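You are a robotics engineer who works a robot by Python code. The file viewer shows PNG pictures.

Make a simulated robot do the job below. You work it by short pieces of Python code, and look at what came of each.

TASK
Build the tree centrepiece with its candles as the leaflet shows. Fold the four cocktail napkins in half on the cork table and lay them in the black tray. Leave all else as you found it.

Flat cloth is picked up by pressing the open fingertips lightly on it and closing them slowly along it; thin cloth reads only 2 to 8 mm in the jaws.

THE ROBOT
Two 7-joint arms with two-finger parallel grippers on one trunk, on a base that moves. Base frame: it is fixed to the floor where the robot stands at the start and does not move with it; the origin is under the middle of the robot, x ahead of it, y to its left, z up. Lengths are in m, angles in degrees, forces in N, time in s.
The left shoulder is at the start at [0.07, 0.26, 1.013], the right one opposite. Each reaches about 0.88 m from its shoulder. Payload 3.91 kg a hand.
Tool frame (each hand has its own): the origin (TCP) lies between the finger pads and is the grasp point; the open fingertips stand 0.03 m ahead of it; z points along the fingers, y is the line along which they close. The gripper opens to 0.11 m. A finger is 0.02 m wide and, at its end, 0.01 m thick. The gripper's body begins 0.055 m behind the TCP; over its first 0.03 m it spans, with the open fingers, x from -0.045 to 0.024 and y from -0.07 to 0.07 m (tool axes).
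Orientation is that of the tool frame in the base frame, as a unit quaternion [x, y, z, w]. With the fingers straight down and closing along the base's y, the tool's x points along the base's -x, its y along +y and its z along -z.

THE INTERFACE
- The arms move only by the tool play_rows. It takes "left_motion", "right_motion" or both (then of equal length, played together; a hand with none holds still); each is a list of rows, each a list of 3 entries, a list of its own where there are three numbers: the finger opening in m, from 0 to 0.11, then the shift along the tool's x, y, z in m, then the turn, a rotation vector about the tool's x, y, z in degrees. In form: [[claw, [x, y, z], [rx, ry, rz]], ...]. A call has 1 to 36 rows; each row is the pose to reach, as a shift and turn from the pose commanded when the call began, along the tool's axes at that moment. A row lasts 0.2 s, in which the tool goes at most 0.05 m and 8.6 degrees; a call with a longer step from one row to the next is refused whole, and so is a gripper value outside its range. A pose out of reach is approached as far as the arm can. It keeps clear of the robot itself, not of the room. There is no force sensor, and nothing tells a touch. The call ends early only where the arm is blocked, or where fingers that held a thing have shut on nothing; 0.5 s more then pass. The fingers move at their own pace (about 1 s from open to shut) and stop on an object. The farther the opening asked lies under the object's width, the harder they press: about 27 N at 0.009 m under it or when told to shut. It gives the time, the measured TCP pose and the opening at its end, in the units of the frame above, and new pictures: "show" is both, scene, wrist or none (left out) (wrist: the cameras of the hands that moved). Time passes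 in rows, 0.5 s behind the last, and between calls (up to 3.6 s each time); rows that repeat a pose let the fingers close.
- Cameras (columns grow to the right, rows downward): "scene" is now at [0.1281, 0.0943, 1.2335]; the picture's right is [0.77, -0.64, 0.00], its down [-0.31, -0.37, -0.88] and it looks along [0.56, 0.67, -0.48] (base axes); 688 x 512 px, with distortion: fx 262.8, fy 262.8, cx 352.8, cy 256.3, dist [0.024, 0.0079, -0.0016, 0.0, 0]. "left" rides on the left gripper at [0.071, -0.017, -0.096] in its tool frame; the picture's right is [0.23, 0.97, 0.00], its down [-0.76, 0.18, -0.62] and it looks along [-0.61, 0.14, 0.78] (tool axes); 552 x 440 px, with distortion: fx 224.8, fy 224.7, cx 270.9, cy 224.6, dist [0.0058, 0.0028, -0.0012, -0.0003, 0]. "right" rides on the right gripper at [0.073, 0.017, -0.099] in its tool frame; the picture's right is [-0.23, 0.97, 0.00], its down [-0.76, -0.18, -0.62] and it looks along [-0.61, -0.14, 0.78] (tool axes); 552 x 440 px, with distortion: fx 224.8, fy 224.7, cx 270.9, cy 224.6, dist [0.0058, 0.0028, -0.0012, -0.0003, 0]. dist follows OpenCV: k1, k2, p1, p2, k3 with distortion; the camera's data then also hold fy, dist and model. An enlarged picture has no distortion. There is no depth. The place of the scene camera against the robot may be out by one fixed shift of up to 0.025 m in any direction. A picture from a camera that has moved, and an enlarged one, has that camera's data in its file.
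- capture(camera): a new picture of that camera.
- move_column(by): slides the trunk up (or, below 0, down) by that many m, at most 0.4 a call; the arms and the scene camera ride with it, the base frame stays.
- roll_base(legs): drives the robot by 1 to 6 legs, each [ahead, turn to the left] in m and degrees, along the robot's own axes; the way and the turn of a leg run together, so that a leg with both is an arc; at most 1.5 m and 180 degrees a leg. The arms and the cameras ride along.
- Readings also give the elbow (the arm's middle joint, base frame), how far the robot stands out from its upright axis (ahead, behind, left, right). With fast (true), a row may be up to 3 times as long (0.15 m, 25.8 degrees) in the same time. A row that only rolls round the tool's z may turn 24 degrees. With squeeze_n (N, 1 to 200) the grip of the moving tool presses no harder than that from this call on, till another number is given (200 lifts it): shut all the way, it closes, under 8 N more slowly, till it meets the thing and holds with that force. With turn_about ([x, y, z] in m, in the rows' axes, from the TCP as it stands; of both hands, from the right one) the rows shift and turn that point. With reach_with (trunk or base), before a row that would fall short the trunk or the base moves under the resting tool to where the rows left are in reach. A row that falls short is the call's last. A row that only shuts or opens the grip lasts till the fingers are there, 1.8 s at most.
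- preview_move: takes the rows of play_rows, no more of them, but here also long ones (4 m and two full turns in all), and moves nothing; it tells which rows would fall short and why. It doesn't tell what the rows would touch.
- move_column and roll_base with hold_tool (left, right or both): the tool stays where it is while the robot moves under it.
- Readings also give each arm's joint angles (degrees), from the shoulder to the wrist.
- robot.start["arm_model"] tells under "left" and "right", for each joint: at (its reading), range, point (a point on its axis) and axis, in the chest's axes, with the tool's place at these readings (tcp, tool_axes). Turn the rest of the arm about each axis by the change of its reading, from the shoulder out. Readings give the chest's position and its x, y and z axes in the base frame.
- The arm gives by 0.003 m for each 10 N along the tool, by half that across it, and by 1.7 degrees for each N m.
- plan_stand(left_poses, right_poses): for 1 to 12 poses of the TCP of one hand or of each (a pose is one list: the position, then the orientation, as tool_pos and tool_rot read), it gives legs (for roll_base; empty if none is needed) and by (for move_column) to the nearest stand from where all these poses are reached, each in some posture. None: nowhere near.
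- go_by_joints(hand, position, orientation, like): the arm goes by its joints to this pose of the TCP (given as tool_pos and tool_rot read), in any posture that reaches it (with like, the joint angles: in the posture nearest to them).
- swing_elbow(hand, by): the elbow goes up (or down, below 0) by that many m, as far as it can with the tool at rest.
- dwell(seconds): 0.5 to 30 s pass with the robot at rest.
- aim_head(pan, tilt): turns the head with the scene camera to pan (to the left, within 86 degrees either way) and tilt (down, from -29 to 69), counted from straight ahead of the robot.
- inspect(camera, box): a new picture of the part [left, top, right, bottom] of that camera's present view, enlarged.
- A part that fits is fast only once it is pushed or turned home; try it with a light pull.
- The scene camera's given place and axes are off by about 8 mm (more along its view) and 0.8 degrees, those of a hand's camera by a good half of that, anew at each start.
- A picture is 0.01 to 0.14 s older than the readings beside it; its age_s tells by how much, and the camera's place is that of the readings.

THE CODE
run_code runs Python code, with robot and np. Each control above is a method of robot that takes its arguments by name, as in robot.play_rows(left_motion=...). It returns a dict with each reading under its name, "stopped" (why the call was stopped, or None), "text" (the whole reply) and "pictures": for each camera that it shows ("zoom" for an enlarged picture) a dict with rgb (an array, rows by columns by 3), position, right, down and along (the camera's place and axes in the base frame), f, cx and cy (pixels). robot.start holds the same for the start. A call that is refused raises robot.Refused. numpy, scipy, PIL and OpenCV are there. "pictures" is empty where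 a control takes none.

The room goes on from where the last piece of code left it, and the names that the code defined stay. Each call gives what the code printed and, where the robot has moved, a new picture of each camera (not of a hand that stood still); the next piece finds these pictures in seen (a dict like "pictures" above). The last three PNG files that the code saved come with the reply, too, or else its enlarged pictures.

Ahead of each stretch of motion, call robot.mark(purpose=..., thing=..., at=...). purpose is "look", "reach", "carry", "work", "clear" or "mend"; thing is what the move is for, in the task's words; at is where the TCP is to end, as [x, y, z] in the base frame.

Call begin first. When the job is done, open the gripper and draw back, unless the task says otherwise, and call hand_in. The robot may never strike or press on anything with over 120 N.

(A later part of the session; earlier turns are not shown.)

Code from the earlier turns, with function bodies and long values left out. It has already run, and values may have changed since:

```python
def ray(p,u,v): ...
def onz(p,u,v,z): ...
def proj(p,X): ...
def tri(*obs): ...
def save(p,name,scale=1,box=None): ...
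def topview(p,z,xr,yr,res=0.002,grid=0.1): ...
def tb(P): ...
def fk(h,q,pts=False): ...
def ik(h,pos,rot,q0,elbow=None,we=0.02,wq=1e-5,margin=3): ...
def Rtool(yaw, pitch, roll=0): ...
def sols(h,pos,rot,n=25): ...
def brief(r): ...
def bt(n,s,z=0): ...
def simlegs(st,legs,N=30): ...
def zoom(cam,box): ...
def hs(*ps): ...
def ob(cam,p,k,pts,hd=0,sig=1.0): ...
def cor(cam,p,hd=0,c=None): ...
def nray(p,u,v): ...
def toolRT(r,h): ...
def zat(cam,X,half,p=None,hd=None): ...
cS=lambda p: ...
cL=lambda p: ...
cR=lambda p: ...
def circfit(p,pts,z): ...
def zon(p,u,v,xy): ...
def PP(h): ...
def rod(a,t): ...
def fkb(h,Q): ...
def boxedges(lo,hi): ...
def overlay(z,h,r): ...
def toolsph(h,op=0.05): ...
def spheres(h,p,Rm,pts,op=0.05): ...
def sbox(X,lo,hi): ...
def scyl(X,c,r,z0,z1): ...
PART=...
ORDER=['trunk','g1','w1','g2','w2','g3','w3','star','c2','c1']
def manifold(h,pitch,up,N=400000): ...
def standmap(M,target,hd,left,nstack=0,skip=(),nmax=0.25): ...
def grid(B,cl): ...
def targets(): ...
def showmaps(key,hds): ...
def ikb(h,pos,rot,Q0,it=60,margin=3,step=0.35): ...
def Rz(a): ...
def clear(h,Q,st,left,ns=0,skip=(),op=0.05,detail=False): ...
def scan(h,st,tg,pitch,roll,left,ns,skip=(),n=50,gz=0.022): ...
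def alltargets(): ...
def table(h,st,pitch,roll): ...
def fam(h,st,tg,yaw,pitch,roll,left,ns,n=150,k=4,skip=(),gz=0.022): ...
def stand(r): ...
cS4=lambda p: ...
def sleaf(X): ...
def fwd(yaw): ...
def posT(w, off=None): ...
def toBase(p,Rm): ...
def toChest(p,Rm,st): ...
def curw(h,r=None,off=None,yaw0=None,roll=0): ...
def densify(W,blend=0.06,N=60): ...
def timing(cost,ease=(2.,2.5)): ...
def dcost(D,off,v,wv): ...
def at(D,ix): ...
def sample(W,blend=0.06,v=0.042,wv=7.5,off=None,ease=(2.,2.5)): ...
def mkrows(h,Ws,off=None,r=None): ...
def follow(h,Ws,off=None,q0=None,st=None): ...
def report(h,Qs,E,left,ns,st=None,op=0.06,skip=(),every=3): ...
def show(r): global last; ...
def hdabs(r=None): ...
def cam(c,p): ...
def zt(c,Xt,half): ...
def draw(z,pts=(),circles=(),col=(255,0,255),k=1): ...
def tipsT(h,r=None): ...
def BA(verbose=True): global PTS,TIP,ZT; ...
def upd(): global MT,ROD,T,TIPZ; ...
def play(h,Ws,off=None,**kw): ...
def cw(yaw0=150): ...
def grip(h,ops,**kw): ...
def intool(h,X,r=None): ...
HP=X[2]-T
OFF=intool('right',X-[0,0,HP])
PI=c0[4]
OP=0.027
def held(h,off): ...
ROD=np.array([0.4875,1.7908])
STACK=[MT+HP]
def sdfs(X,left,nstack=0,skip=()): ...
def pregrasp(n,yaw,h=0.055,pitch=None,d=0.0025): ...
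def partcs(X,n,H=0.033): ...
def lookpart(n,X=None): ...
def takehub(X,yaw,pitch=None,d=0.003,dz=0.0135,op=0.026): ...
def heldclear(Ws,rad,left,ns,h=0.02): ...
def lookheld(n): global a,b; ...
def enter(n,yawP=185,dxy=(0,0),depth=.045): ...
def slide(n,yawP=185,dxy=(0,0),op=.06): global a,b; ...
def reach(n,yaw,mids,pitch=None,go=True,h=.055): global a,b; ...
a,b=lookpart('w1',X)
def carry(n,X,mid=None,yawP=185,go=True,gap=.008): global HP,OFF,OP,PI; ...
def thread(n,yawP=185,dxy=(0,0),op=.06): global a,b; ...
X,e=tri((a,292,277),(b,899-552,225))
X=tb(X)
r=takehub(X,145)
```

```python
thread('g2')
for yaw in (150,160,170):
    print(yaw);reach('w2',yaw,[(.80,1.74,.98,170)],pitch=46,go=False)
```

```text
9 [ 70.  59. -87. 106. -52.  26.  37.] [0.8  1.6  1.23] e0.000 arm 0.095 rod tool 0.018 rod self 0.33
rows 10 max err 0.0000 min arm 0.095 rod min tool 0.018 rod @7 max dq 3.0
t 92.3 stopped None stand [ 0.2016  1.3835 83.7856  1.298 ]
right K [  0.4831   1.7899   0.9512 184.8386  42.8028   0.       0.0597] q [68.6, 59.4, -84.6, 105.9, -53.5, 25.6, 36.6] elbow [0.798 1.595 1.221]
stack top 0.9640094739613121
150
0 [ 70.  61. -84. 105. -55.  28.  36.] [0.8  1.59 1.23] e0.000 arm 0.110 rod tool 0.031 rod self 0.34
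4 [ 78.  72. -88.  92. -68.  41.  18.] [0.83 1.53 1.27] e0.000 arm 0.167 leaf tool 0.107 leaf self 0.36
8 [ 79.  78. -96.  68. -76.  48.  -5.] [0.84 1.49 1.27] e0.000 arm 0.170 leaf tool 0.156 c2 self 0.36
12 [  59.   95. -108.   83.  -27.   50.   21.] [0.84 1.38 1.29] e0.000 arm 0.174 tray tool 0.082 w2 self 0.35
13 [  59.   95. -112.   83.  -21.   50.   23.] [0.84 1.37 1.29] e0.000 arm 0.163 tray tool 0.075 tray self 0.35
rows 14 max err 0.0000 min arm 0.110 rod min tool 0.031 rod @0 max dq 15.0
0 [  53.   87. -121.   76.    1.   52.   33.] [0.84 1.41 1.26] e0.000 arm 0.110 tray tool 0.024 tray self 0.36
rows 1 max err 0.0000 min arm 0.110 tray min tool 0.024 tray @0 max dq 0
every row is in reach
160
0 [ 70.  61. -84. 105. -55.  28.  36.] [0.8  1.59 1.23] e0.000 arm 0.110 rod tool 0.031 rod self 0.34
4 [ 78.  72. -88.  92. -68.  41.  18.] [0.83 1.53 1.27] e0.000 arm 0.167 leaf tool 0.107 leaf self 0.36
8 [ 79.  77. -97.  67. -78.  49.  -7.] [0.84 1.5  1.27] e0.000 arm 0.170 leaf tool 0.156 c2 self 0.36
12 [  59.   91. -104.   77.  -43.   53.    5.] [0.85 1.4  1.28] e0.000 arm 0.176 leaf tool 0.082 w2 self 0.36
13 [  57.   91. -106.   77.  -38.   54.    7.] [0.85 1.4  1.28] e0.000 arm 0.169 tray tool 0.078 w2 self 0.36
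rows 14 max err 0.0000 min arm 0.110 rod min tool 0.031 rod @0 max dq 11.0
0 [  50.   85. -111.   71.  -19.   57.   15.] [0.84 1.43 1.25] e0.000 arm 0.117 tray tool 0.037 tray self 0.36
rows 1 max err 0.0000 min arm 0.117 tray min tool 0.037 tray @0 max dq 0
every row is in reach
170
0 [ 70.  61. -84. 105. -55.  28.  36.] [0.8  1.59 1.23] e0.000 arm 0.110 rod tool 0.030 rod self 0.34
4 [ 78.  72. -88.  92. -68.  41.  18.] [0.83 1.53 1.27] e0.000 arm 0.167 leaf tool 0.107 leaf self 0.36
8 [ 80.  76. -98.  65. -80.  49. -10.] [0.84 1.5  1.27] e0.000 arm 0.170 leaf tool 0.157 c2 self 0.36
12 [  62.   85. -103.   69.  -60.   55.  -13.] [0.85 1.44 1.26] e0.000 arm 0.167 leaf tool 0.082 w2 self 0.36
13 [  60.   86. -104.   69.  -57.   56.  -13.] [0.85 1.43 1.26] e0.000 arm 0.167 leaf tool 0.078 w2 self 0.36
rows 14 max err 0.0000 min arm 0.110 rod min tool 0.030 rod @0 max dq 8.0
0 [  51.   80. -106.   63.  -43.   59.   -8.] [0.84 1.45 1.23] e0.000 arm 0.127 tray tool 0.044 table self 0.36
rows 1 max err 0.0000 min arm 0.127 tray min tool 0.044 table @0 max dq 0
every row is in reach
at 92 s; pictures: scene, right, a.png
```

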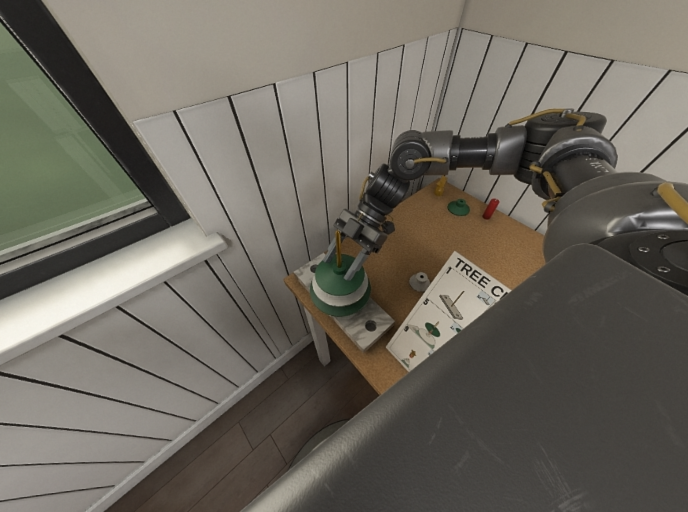

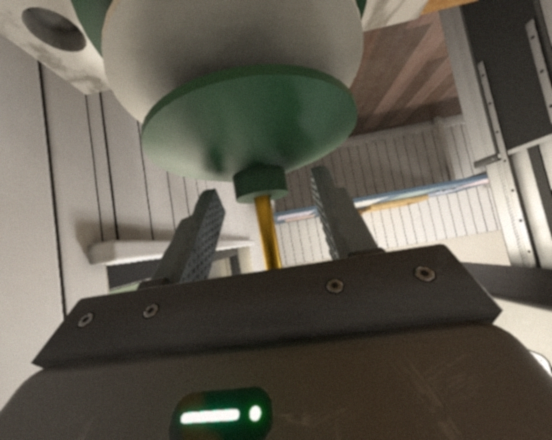

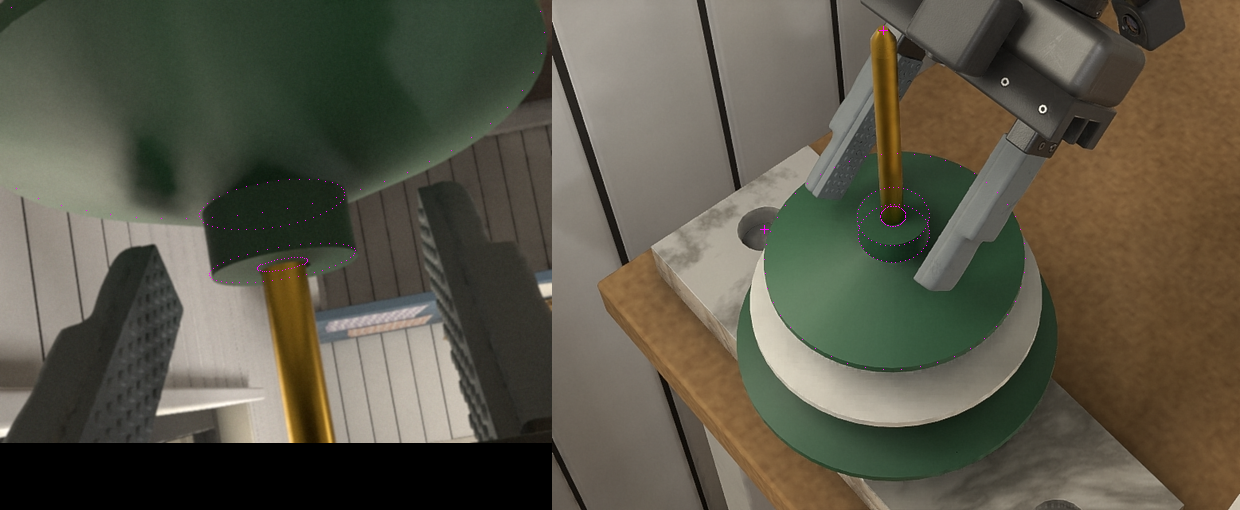

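```python
reach('w2',161,[(.79,1.73,.97,163)],pitch=46)
```

```text
0 [ 70.  61. -84. 105. -55.  27.  36.] [0.8  1.59 1.23] e0.000 arm 0.109 rod tool 0.030 rod self 0.34
4 [ 76.  74. -86.  95. -64.  39.  23.] [0.83 1.52 1.27] e0.000 arm 0.166 leaf tool 0.100 leaf self 0.36
8 [ 73.  83. -92.  78. -66.  46.   7.] [0.84 1.46 1.27] e0.000 arm 0.171 leaf tool 0.141 c2 self 0.36
12 [  58.   91. -103.   77.  -43.   53.    5.] [0.85 1.4  1.28] e0.000 arm 0.175 leaf tool 0.082 w2 self 0.36
13 [  56.   91. -104.   76.  -40.   54.    5.] [0.85 1.4  1.28] e0.000 arm 0.170 tray tool 0.078 w2 self 0.36
rows 14 max err 0.0000 min arm 0.109 rod min tool 0.030 rod @0 max dq 7.0
0 [  49.   84. -109.   70.  -22.   57.   12.] [0.84 1.43 1.25] e0.000 arm 0.118 tray tool 0.039 tray self 0.36
rows 1 max err 0.0000 min arm 0.118 tray min tool 0.039 tray @0 max dq 0
every row is in reach
t 95.6 stopped None stand [ 0.2017  1.3834 83.78    1.3005]
right K [  0.8266   1.5861   0.8757 161.4168  46.0994   0.       0.0597] q [50.6, 90.0, -98.5, 75.6, -40.0, 54.5, 4.4] elbow [0.846 1.404 1.278]
at 96 s; pictures: scene, right, a.png
```

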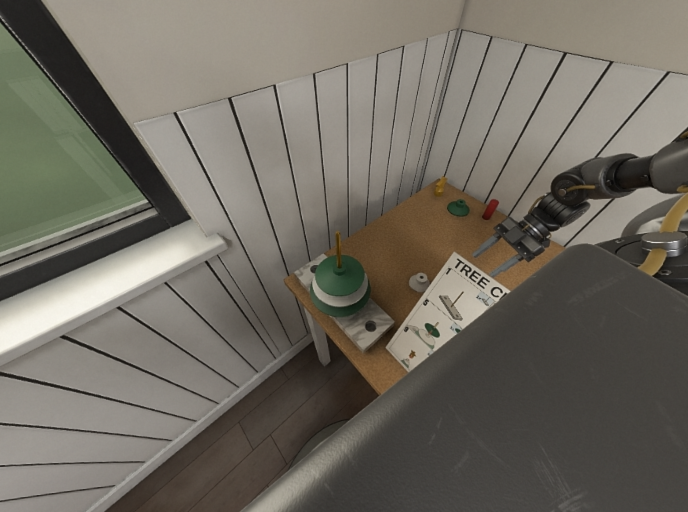

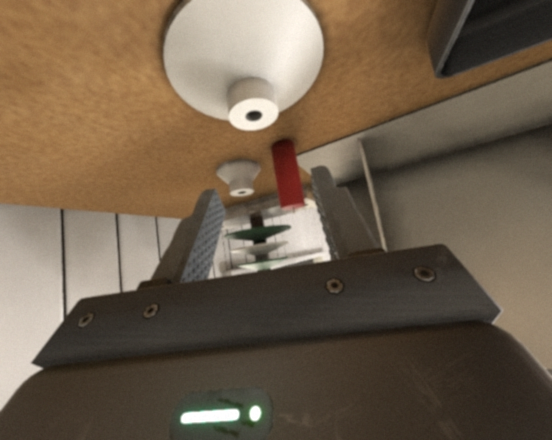

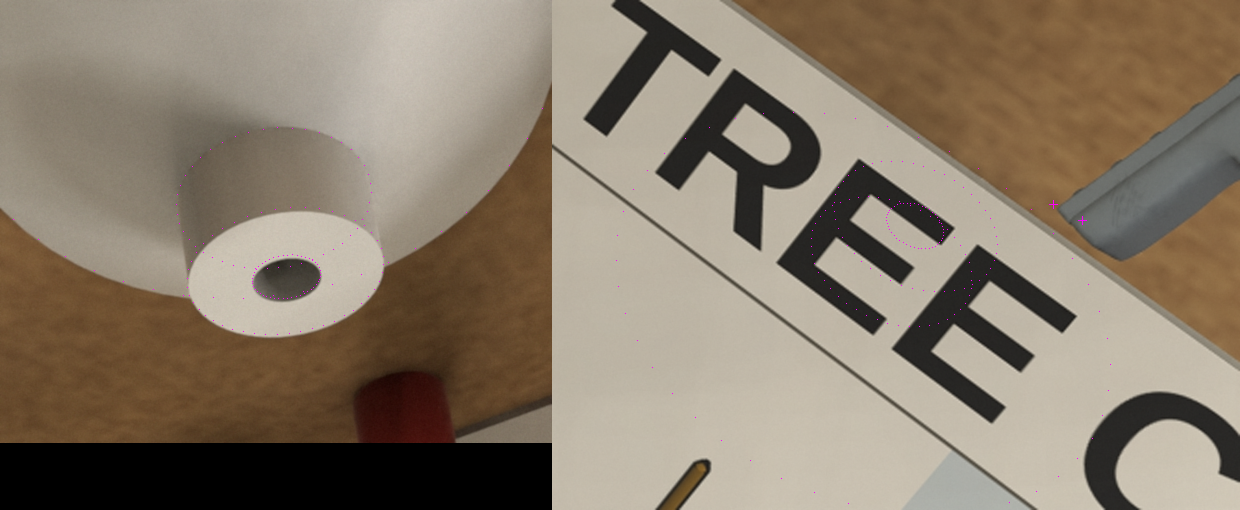

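```python
ZC2a=zt('right',[.711,1.611,.84],55)
X=tb(onz(a,287,280,.835));print(X);PART['w2']=(*X[:2],.05)
r=takehub(X,161,46)
ZC2b=zt('right',[.711,1.611,.84],55);save(hs(ZC2a,ZC2b),'b.png')
if abs(r['right_opening']-.031)<.002:carry('w2',X,mid=[(.79,1.69,1.0,158),(.64,1.78,1.125,168)])
```

```text
[0.8266 1.5836 0.835 ]
t 98.6 stopped None stand [ 0.2016  1.3834 83.7731  1.3006]
right K [  0.8232   1.5845   0.8211 160.6703  45.694    0.       0.0315] q [41.7, 84.2, -101.0, 70.0, -23.0, 56.6, 11.8] elbow [0.844 1.425 1.246]
[0.0258 0.0002 0.0416] 0.03379999999999994 [  0.8265   1.5833   0.8012 160.6703  45.694    0.       0.026 ]
0 [  45.   86. -101.   72.  -28.   56.   10.] [0.84 1.42 1.26] e0.000 arm 0.133 tray tool 0.050 tray self 0.36
4 [ 60.  94. -83.  86. -59.  48.  10.] [0.84 1.39 1.3 ] e0.000 arm 0.183 leaf tool 0.149 c2 self 0.36
8 [ 72.  88. -68.  98. -74.  40.  29.] [0.85 1.43 1.3 ] e0.000 arm 0.178 leaf tool 0.120 leaf self 0.36
12 [ 81.  72. -61. 109. -79.  38.  47.] [0.83 1.53 1.29] e0.000 arm 0.174 leaf tool 0.151 rod self 0.36
16 [ 78.  60. -63. 115. -74.  32.  52.] [0.8  1.6  1.27] e0.000 arm 0.164 leaf tool 0.069 rod self 0.33
rows 17 max err 0.0000 min arm 0.133 tray min tool 0.050 tray @0 max dq 10.0
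held: {'rod': 0.008, 'c2': 0.051}
every row is in reach
t 102.4 stopped None stand [ 0.2022  1.3832 83.7731  1.3015]
right K [  0.4835   1.7913   1.1093 184.8019  45.8892   0.       0.0315] q [82.8, 60.8, -71.0, 115.1, -69.3, 32.8, 53.3] elbow [0.805 1.599 1.285]
bottom [0.4871 1.7914 1.0894]
at 102 s; pictures: scene, right, b.png, a.png
```

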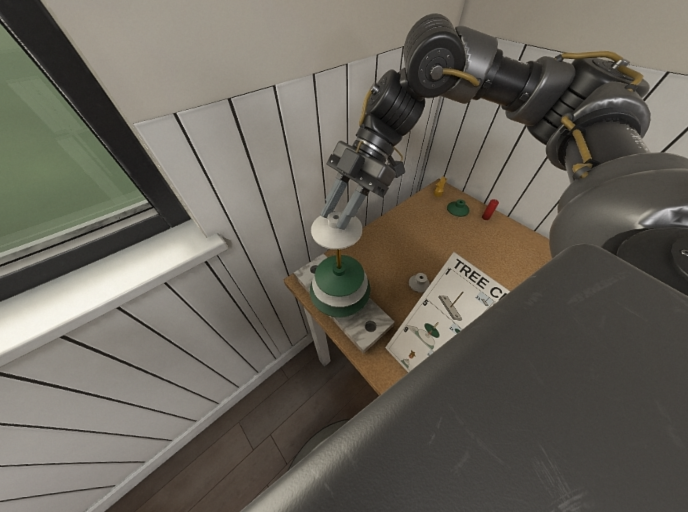

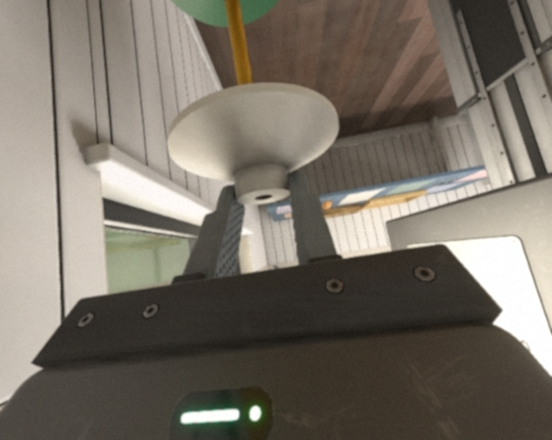

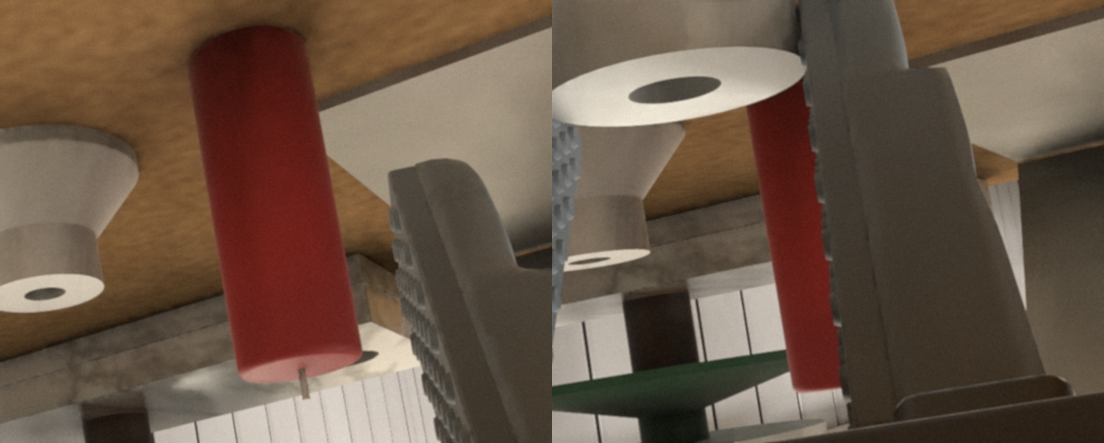

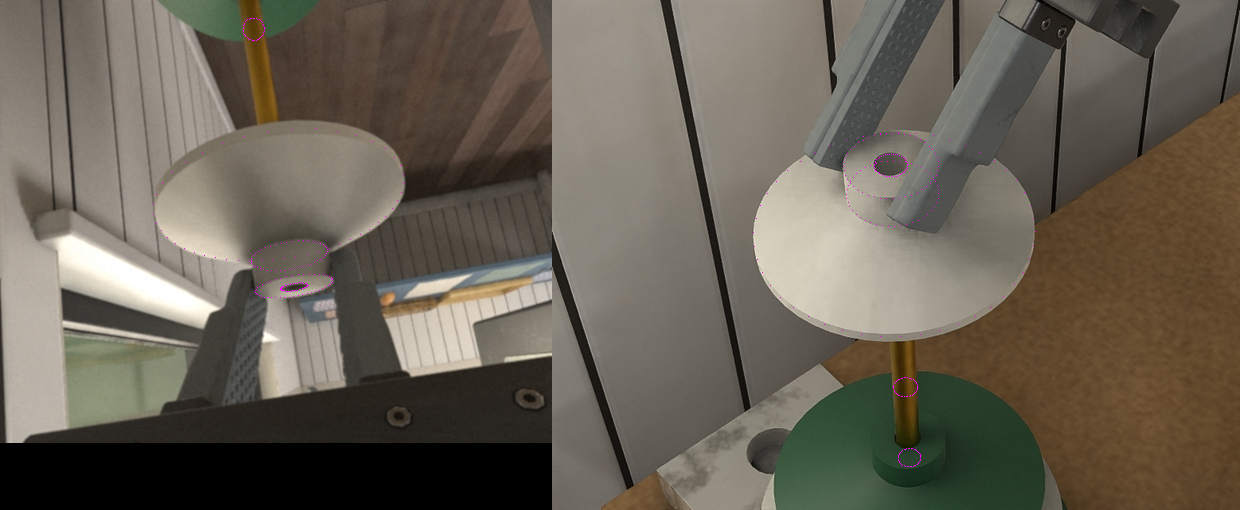

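```python
thread('w2')
print('c2',tb(onz(ZC2a,301,368,.876)));PART['c1']=(1.0945,1.7105,.0135)
for yaw,pi in ((35,43),(45,43),(45,48)):
    print(yaw);reach('g3',yaw,[(.85,1.80,.99,110),(1.02,1.81,.95,60)],pitch=pi,go=False)
```

```text
8 [ 69.  60. -78. 109. -60.  24.  40.] [0.8  1.6  1.23] e0.000 arm 0.100 rod tool 0.013 rod self 0.33
rows 9 max err 0.0000 min arm 0.100 rod min tool 0.013 rod @8 max dq 3.0
t 105.1 stopped None stand [ 0.2017  1.3836 83.7856  1.3007]
right K [  0.4833   1.7908   0.9844 185.2437  45.6332   0.       0.0605] q [69.9, 59.5, -78.7, 109.4, -60.1, 23.9, 40.2] elbow [0.8   1.597 1.232]
stack top 0.997809473961312
c2 [0.7157 1.6092 0.876 ]
35
0 [ 71.  61. -78. 109. -62.  26.  39.] [0.8  1.59 1.24] e0.000 arm 0.116 rod tool 0.028 rod self 0.34
4 [ 73.  76. -77. 101. -61.  33.  39.] [0.84 1.5  1.27] e0.000 arm 0.169 leaf tool 0.115 leaf self 0.36
8 [ 64.  88. -78.  98. -41.  28.  54.] [0.85 1.43 1.29] e0.000 arm 0.177 leaf tool 0.140 leaf self 0.36
12 [ 59.  93. -83.  94. -21.  18.  73.] [0.85 1.39 1.3 ] e0.000 arm 0.182 leaf tool 0.195 c2 self 0.36
16 [ 57.  91. -87.  87. -13.   1.  92.] [0.85 1.41 1.29] e0.000 arm 0.180 leaf tool 0.154 c1 self 0.36
20 [ 56.  82. -88.  75. -15. -17. 112.] [0.84 1.45 1.25] e0.000 arm 0.163 leaf tool 0.086 c1 self 0.36
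23 [ 53.  74. -88.  65. -18. -25. 124.] [0.83 1.49 1.22] e0.000 arm 0.145 leaf tool 0.045 c1 self 0.35
rows 24 max err 0.0000 min arm 0.116 rod min tool 0.028 rod @0 max dq 6.0
0 [ 48.  67. -90.  55. -12. -21. 125.] [0.82 1.52 1.18] e0.000 arm 0.121 c1 tool 0.034 c1 self 0.35
rows 1 max err 0.0000 min arm 0.121 c1 min tool 0.034 c1 @0 max dq 0
every row is in reach
45
0 [ 71.  61. -78. 109. -62.  26.  39.] [0.8  1.59 1.24] e0.000 arm 0.116 rod tool 0.027 rod self 0.34
4 [ 73.  75. -77. 102. -62.  33.  39.] [0.84 1.51 1.27] e0.000 arm 0.168 leaf tool 0.115 leaf self 0.36
8 [ 64.  88. -78.  99. -41.  28.  53.] [0.85 1.43 1.29] e0.000 arm 0.177 leaf tool 0.139 leaf self 0.36
12 [ 59.  93. -83.  94. -22.  18.  72.] [0.85 1.39 1.3 ] e0.000 arm 0.182 leaf tool 0.193 leaf self 0.36
16 [ 57.  91. -87.  88. -13.   2.  91.] [0.85 1.4  1.29] e0.000 arm 0.180 leaf tool 0.158 c1 self 0.36
20 [ 55.  82. -88.  73. -13. -13. 110.] [0.84 1.46 1.25] e0.000 arm 0.162 leaf tool 0.078 c1 self 0.36
22 [ 52.  76. -89.  64. -12. -16. 116.] [0.83 1.48 1.23] e0.000 arm 0.145 c1 tool 0.042 c1 self 0.36
rows 23 max err 0.0000 min arm 0.116 rod min tool 0.027 rod @0 max dq 6.0
0 [ 46.  69. -91.  54.  -5. -12. 118.] [0.82 1.51 1.19] e0.000 arm 0.107 c1 tool 0.021 c1 self 0.35
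rows 1 max err 0.0000 min arm 0.107 c1 min tool 0.021 c1 @0 max dq 0
every row is in reach
45
0 [ 71.  61. -78. 109. -62.  26.  39.] [0.8  1.59 1.24] e0.000 arm 0.116 rod tool 0.027 rod self 0.34
4 [ 74.  75. -77. 102. -62.  32.  39.] [0.84 1.51 1.27] e0.000 arm 0.169 leaf tool 0.115 leaf self 0.36
8 [ 66.  87. -77.  99. -46.  25.  54.] [0.85 1.43 1.29] e0.000 arm 0.176 leaf tool 0.139 leaf self 0.36
12 [ 62.  92. -81.  94. -31.  16.  71.] [0.85 1.4  1.3 ] e0.000 arm 0.181 leaf tool 0.194 leaf self 0.36
16 [ 60.  90. -84.  86. -24.   2.  90.] [0.85 1.41 1.29] e0.000 arm 0.179 leaf tool 0.162 c1 self 0.36
20 [ 57.  80. -85.  69. -22. -10. 109.] [0.84 1.46 1.25] e0.000 arm 0.161 leaf tool 0.080 c1 self 0.36
22 [ 54.  75. -86.  60. -20. -12. 114.] [0.83 1.49 1.23] e0.000 arm 0.147 leaf tool 0.044 c1 self 0.36
rows 23 max err 0.0000 min arm 0.116 rod min tool 0.027 rod @0 max dq 6.0
0 [ 48.  68. -88.  50. -13.  -8. 116.] [0.82 1.52 1.19] e0.000 arm 0.107 c1 tool 0.021 c1 self 0.35
rows 1 max err 0.0000 min arm 0.107 c1 min tool 0.021 c1 @0 max dq 0
every row is in reach
at 105 s; pictures: scene, right, a.png
```

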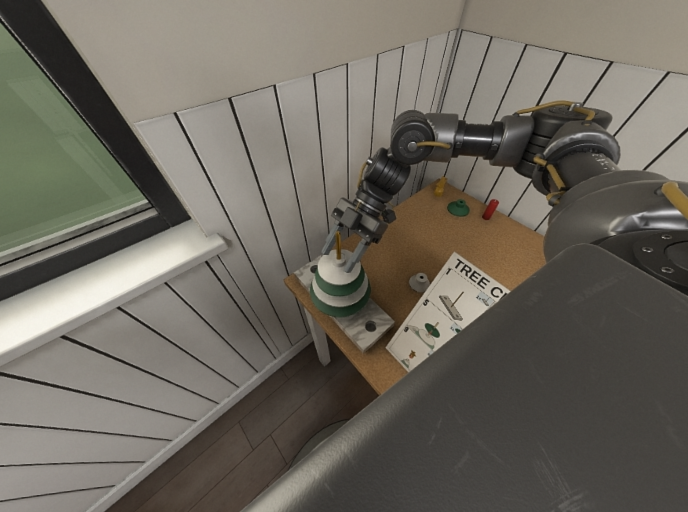

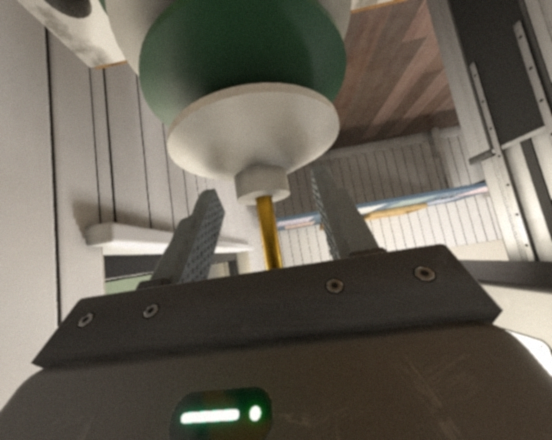

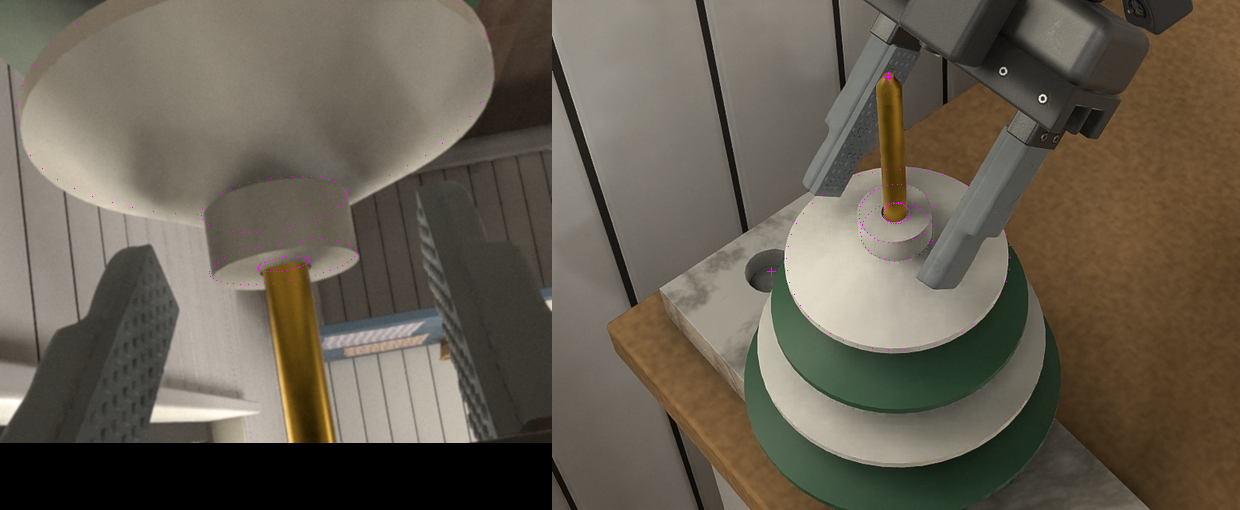

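```python
PART['c2']=(.714,1.610,.0135)
reach('g3',35,[(.85,1.80,.99,110),(1.02,1.81,.95,55)],pitch=44)
```

```text
0 [ 71.  61. -78. 109. -62.  26.  39.] [0.8  1.59 1.24] e0.000 arm 0.116 rod tool 0.028 rod self 0.34
4 [ 73.  76. -77. 102. -61.  32.  39.] [0.84 1.51 1.27] e0.000 arm 0.169 leaf tool 0.115 leaf self 0.36
8 [ 64.  88. -78.  99. -41.  27.  54.] [0.85 1.43 1.29] e0.000 arm 0.177 leaf tool 0.140 leaf self 0.36
12 [ 59.  93. -83.  94. -23.  17.  73.] [0.85 1.4  1.3 ] e0.000 arm 0.182 leaf tool 0.194 c2 self 0.36
16 [ 58.  91. -86.  89. -16.  -1.  93.] [0.85 1.4  1.29] e0.000 arm 0.180 leaf tool 0.162 c1 self 0.36
20 [ 57.  83. -86.  77. -19. -18. 112.] [0.84 1.45 1.26] e0.000 arm 0.166 leaf tool 0.097 c1 self 0.36
23 [ 54.  74. -87.  64. -20. -24. 124.] [0.83 1.5  1.22] e0.000 arm 0.145 leaf tool 0.046 c1 self 0.35
rows 24 max err 0.0000 min arm 0.116 rod min tool 0.028 rod @0 max dq 5.0
0 [ 49.  67. -89.  54. -13. -20. 125.] [0.82 1.52 1.19] e0.000 arm 0.120 c1 tool 0.034 c1 self 0.35
rows 1 max err 0.0000 min arm 0.120 c1 min tool 0.034 c1 @0 max dq 0
every row is in reach
t 110.4 stopped None stand [ 0.2016  1.3834 83.7787  1.3009]
right K [ 1.0616  1.8047  0.8757 35.1953 44.0944  0.      0.0605] q [53.6, 73.6, -86.9, 64.0, -20.0, -24.0, 123.4] elbow [0.832 1.496 1.221]
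at 110 s; pictures: scene, right, a.png
```

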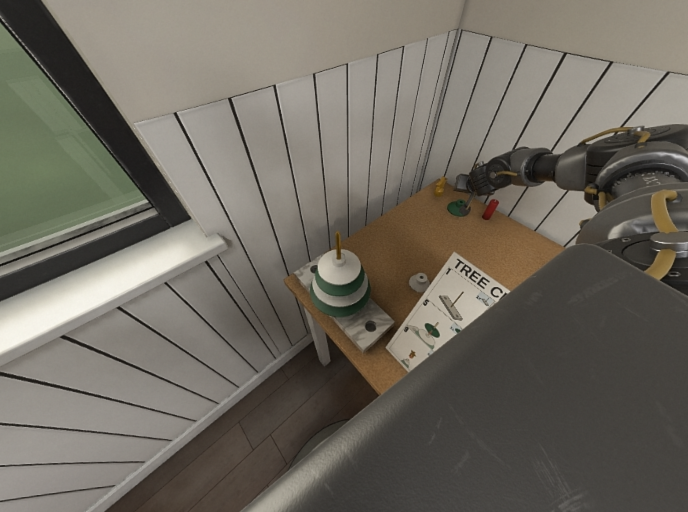

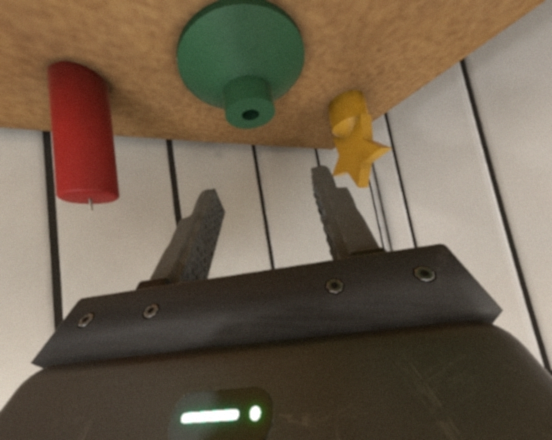

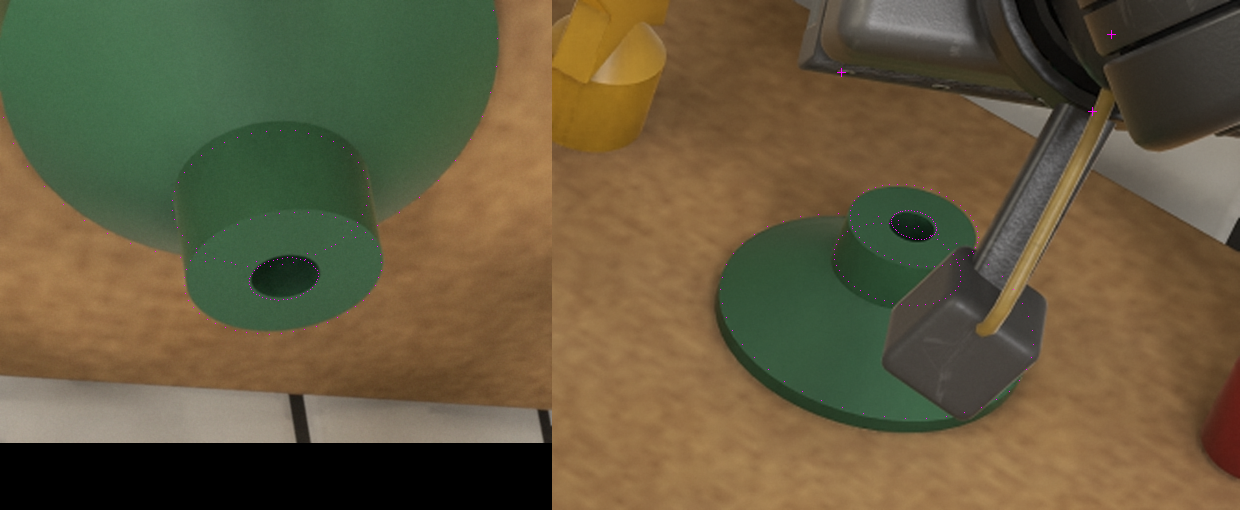

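```python
ZSTAR3=zt('right',[1.073,1.906,.84],70);ZC1c=zt('right',[1.094,1.71,.84],95);save(hs(ZSTAR3,ZC1c),'b.png')
X=tb(onz(a,285,276,.835));print(X,tb(onz(b,913-552,226,.835)));PART['g3']=(*X[:2],.04)
r=takehub(X,35,44)
if abs(r['right_opening']-.031)<.002:carry('g3',X,mid=[(.98,1.80,.99,60),(.66,1.79,1.125,155)])
```

```text
[1.0592 1.8031 0.835 ] [1.0594 1.8029 0.835 ]
t 113.1 stopped None stand [ 0.2018  1.3836 83.7787  1.3009]
right K [ 1.0621  1.8054  0.8212 34.939  43.9995  0.      0.0307] q [47.6, 67.1, -87.2, 54.2, -13.6, -20.5, 123.6] elbow [0.817 1.518 1.184]
[0.0264 0.0002 0.041 ] 0.03379999999999994 [ 1.059   1.8034  0.8012 34.939  43.9995  0.      0.026 ]
0 [ 49.  69. -87.  58. -15. -22. 123.] [0.82 1.51 1.2 ] e0.000 arm 0.130 leaf tool 0.035 c1 self 0.35
4 [ 60.  88. -82.  86. -26. -21. 113.] [0.85 1.43 1.28] e0.000 arm 0.176 leaf tool 0.141 c1 self 0.36
8 [ 63.  97. -78. 100. -29.  -5.  95.] [0.84 1.37 1.31] e0.000 arm 0.185 leaf tool 0.207 leaf self 0.35
12 [ 66.  98. -72. 106. -39.  13.  79.] [0.84 1.37 1.32] e0.000 arm 0.186 leaf tool 0.180 leaf self 0.35
16 [ 70.  90. -62. 107. -58.  28.  64.] [0.85 1.41 1.31] e0.000 arm 0.179 leaf tool 0.163 leaf self 0.36
20 [ 77.  75. -58. 112. -73.  35.  55.] [0.84 1.51 1.29] e0.000 arm 0.173 leaf tool 0.148 rod self 0.36
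24 [ 76.  60. -61. 114. -73.  33.  52.] [0.8  1.6  1.26] e0.000 arm 0.161 leaf tool 0.069 rod self 0.33
rows 25 max err 0.0000 min arm 0.130 leaf min tool 0.035 c1 @0 max dq 8.0
held: {'rod': 0.008, 'star': 0.034, 'c1': 0.046}
every row is in reach
t 118.7 stopped None stand [ 0.2017  1.3835 83.7731  1.3005]
right K [  0.4834   1.7907   1.1108 185.0636  44.082    0.       0.0305] q [77.5, 60.6, -63.8, 114.5, -72.0, 33.3, 52.0] elbow [0.805 1.597 1.269]
bottom [0.4871 1.7908 1.0908]
at 119 s; pictures: scene, right, b.png, a.png
```

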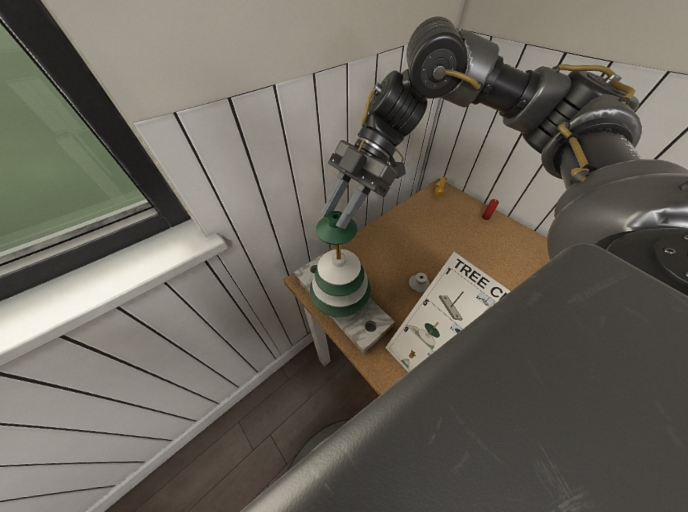

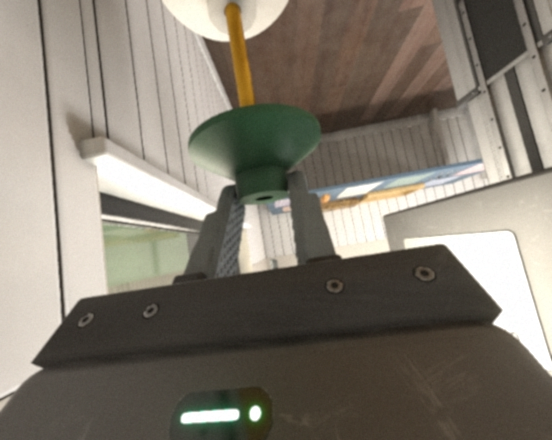

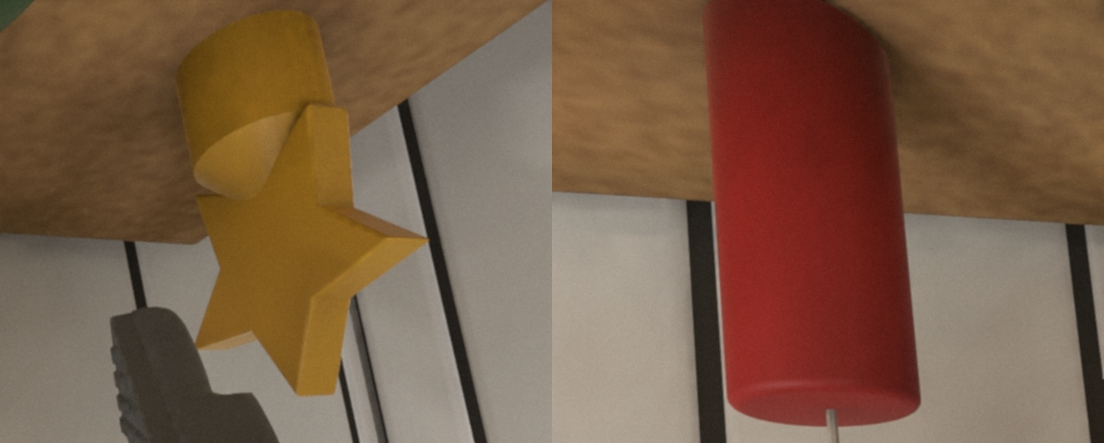

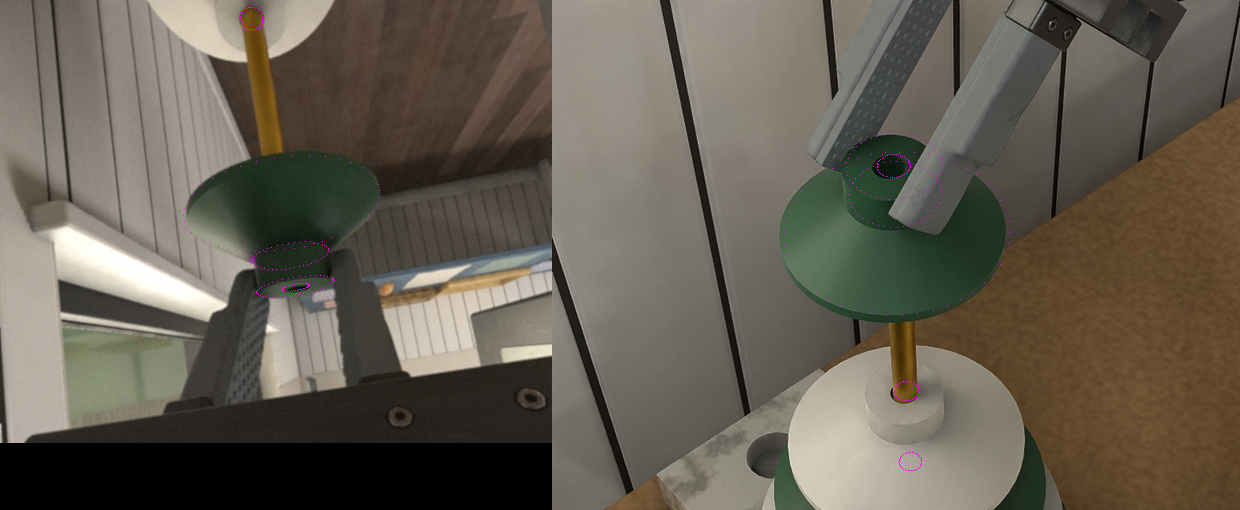

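```python
thread('g3',dxy=np.array([.001,0]))
for yaw,pi in ((195,48),(205,48),(215,48)):
    print(yaw);reach('w3',yaw,[(.68,1.74,1.0,195)],pitch=pi,go=False)
```

```text
7 [ 67.  60. -69. 111. -66.  26.  42.] [0.8  1.59 1.23] e0.000 arm 0.119 rod tool 0.029 rod self 0.33
rows 8 max err 0.0000 min arm 0.119 rod min tool 0.029 rod @7 max dq 2.0
t 121.1 stopped None stand [ 0.2015  1.3836 83.7856  1.3004]
right K [  0.4849   1.7915   1.0179 185.0289  43.8043   0.       0.0595] q [68.2, 60.5, -70.2, 110.7, -64.6, 26.5, 42.0] elbow [0.802 1.59  1.231]
stack top 1.031609473961312
195
0 [ 70.  61. -70. 109. -66.  29.  41.] [0.81 1.59 1.24] e0.000 arm 0.135 rod tool 0.037 rod self 0.34
4 [ 81.  68. -83.  93. -82.  40.  10.] [0.82 1.55 1.28] e0.000 arm 0.172 leaf tool 0.108 leaf self 0.36
8 [ 73.  71. -98.  84. -73.  38. -10.] [0.83 1.53 1.25] e0.000 arm 0.161 leaf tool 0.076 c2 self 0.36
10 [ 69.  71. -99.  82. -68.  38. -12.] [0.83 1.53 1.24] e0.000 arm 0.154 leaf tool 0.038 c2 self 0.36
rows 11 max err 0.0000 min arm 0.135 rod min tool 0.037 rod @0 max dq 10.0
0 [  63.   66. -101.   74.  -62.   39.  -15.] [0.81 1.55 1.21] e0.000 arm 0.128 c2 tool 0.022 c2 self 0.35
rows 1 max err 0.0000 min arm 0.128 c2 min tool 0.022 c2 @0 max dq 0
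every row is in reach
205
0 [ 70.  61. -70. 109. -66.  29.  41.] [0.81 1.59 1.24] e0.000 arm 0.135 rod tool 0.037 rod self 0.34
4 [ 81.  68. -83.  93. -82.  40.  10.] [0.82 1.55 1.28] e0.000 arm 0.172 leaf tool 0.108 leaf self 0.36
8 [  77.   67. -102.   81.  -77.   39.  -18.] [0.82 1.56 1.26] e0.000 arm 0.161 leaf tool 0.079 c2 self 0.36
10 [  73.   66. -105.   78.  -74.   39.  -23.] [0.82 1.56 1.24] e0.000 arm 0.154 leaf tool 0.043 c2 self 0.35
rows 11 max err 0.0000 min arm 0.135 rod min tool 0.037 rod @0 max dq 10.0
0 [  67.   61. -107.   70.  -69.   40.  -26.] [0.8  1.58 1.21] e0.000 arm 0.131 leaf tool 0.030 c2 self 0.35
rows 1 max err 0.0000 min arm 0.131 leaf min tool 0.030 c2 @0 max dq 0
every row is in reach
215
0 [ 70.  61. -70. 109. -66.  29.  41.] [0.81 1.59 1.24] e0.000 arm 0.135 rod tool 0.037 rod self 0.34
4 [ 81.  68. -83.  93. -82.  40.  10.] [0.82 1.55 1.28] e0.000 arm 0.172 leaf tool 0.108 leaf self 0.36
8 [  81.   64. -108.   79.  -80.   40.  -26.] [0.81 1.58 1.26] e0.000 arm 0.164 leaf tool 0.082 c2 self 0.35
10 [  77.   61. -112.   75.  -78.   39.  -33.] [0.8  1.59 1.24] e0.000 arm 0.155 leaf tool 0.049 c2 self 0.35
rows 11 max err 0.0000 min arm 0.135 rod min tool 0.037 rod @0 max dq 11.0
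0 [  71.   56. -113.   67.  -72.   41.  -36.] [0.79 1.61 1.21] e0.000 arm 0.127 leaf tool 0.038 c2 self 0.34
rows 1 max err 0.0000 min arm 0.127 leaf min tool 0.038 c2 @0 max dq 0
every row is in reach
at 121 s; pictures: scene, right, a.png
```

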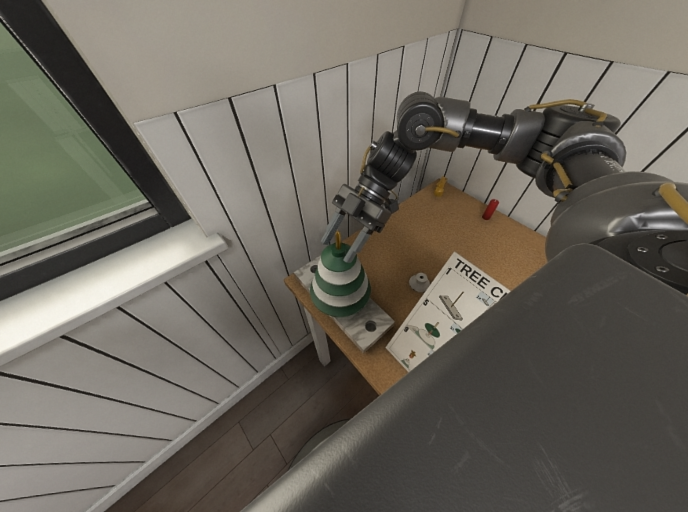

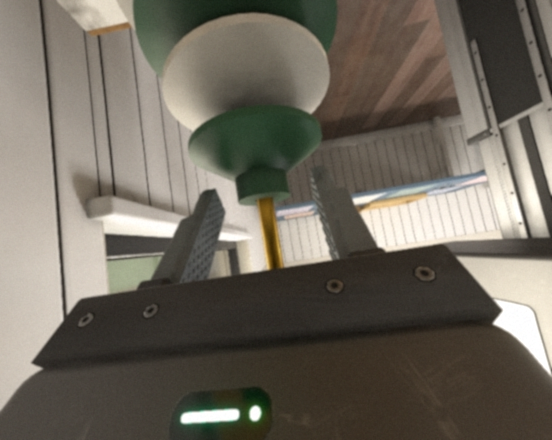

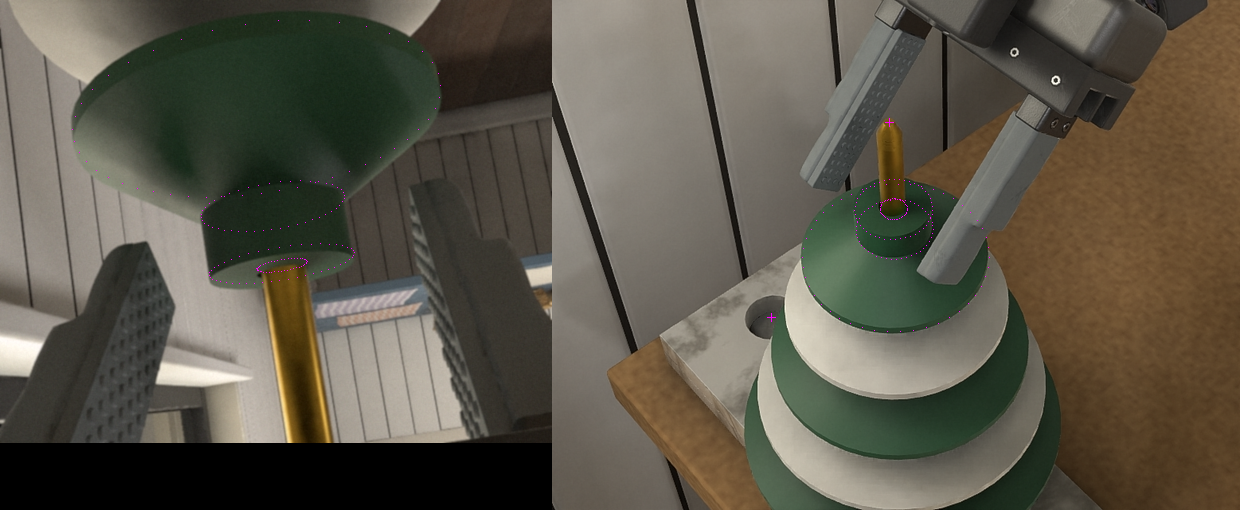

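```python
reach('w3',203,[(.66,1.745,.99,187)],pitch=46)
```

```text
0 [ 70.  62. -70. 109. -67.  29.  41.] [0.81 1.59 1.24] e0.000 arm 0.136 rod tool 0.038 rod self 0.34
4 [ 73.  71. -77.  94. -79.  38.  13.] [0.83 1.54 1.26] e0.000 arm 0.163 leaf tool 0.098 leaf self 0.36
8 [ 66.  66. -91.  76. -81.  38. -24.] [0.82 1.55 1.23] e0.000 arm 0.146 leaf tool 0.054 c2 self 0.35
9 [ 65.  65. -93.  74. -81.  38. -27.] [0.81 1.56 1.22] e0.000 arm 0.143 leaf tool 0.043 c2 self 0.35
rows 10 max err 0.0000 min arm 0.136 rod min tool 0.038 rod @0 max dq 10.0
0 [ 60.  60. -96.  64. -77.  39. -32.] [0.8  1.58 1.19] e0.000 arm 0.116 leaf tool 0.029 c2 self 0.34
rows 1 max err 0.0000 min arm 0.116 leaf min tool 0.029 c2 @0 max dq 0
every row is in reach
t 123.5 stopped None stand [ 0.2016  1.3839 83.7731  1.3007]
right K [  0.6948   1.6819   0.8767 202.765   45.8641   0.       0.0595] q [74.8, 65.5, -108.9, 77.3, -72.0, 42.6, -21.8] elbow [0.817 1.562 1.243]
at 124 s; pictures: scene, right, a.png
```

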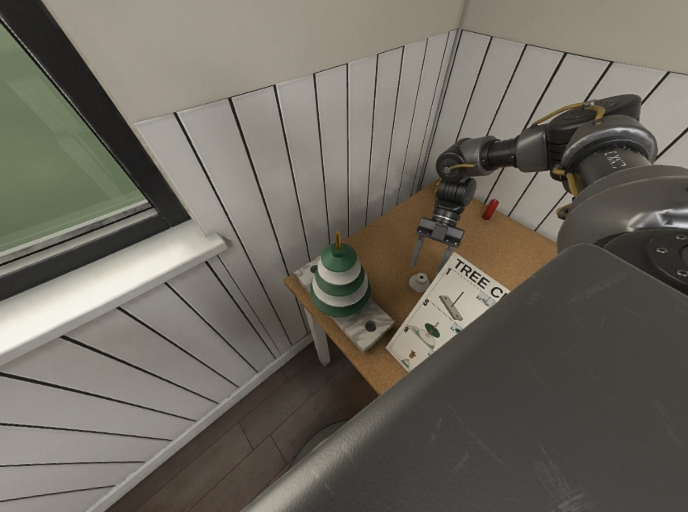

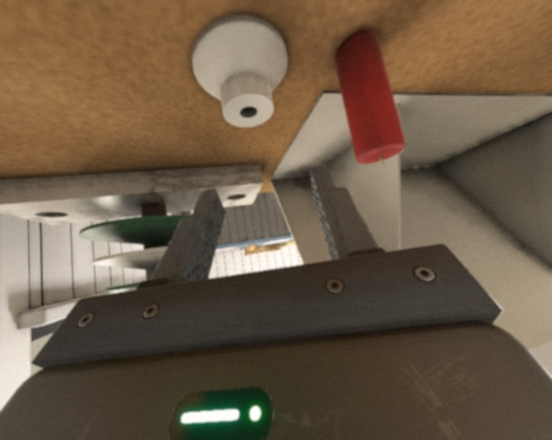

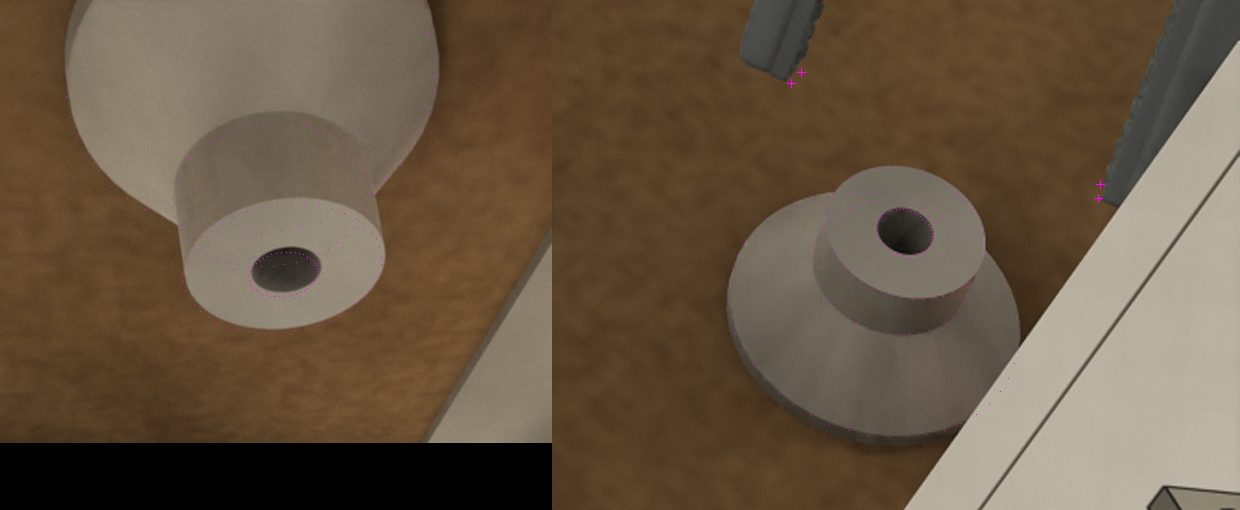

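```python
ZC2c=zt('right',[.714,1.61,.84],80)
X,e=tri((a,286,269),(b,905-552,231));X=tb(X);print(X,e);PART['w3']=(*X[:2],.03)
r=takehub(X,203,46,dz=.0125,op=.027);save(ZC2c,'b.png')
if abs(r['right_opening']-.031)<.002:carry('w3',X,mid=[(.68,1.735,1.0,190),(.61,1.775,1.125,185)])
```

```text
[0.6982 1.6836 0.8348] [0.0003057605195855377, 0.00030576051958583955]
t 126.1 stopped None stand [ 0.2017  1.3834 83.7787  1.3007]
right K [  0.696    1.6828   0.8227 203.008   46.414    0.       0.0312] q [67.9, 60.7, -109.8, 69.3, -66.1, 43.8, -24.7] elbow [0.803 1.581 1.212]
[0.026  0.0002 0.0437] 0.03359662509706829 [  0.6983   1.6836   0.8012 203.008   46.414    0.       0.026 ]
0 [  70.   62. -109.   72.  -68.   43.  -24.] [0.81 1.58 1.22] e0.000 arm 0.142 leaf tool 0.030 c2 self 0.35
4 [  86.   72. -100.   88.  -80.   43.   -6.] [0.83 1.53 1.29] e0.000 arm 0.177 leaf tool 0.092 leaf self 0.36
8 [ 99.  71. -90. 101. -81.  45.  25.] [0.83 1.54 1.32] e0.000 arm 0.185 leaf tool 0.141 leaf self 0.36
12 [ 93.  62. -83. 116. -64.  36.  55.] [0.81 1.59 1.32] e0.000 arm 0.174 wall tool 0.083 rod self 0.33
13 [ 92.  62. -83. 116. -63.  34.  54.] [0.81 1.59 1.31] e0.000 arm 0.174 wall tool 0.071 rod self 0.33
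rows 14 max err 0.0000 min arm 0.142 leaf min tool 0.030 c2 @0 max dq 10.0
held: {'rod': 0.008, 'leaf': 0.042, 'c2': 0.033}
every row is in reach
t 129.4 stopped None stand [ 0.2022  1.3836 83.7731  1.3   ]
right K [  0.4857   1.7908   1.1126 185.1311  46.1235   0.       0.031 ] q [100.2, 62.3, -95.4, 116.1, -56.3, 35.8, 55.5] elbow [0.809 1.589 1.333]
bottom [0.4881 1.7907 1.0911]
at 129 s; pictures: scene, right, b.png, a.png
```

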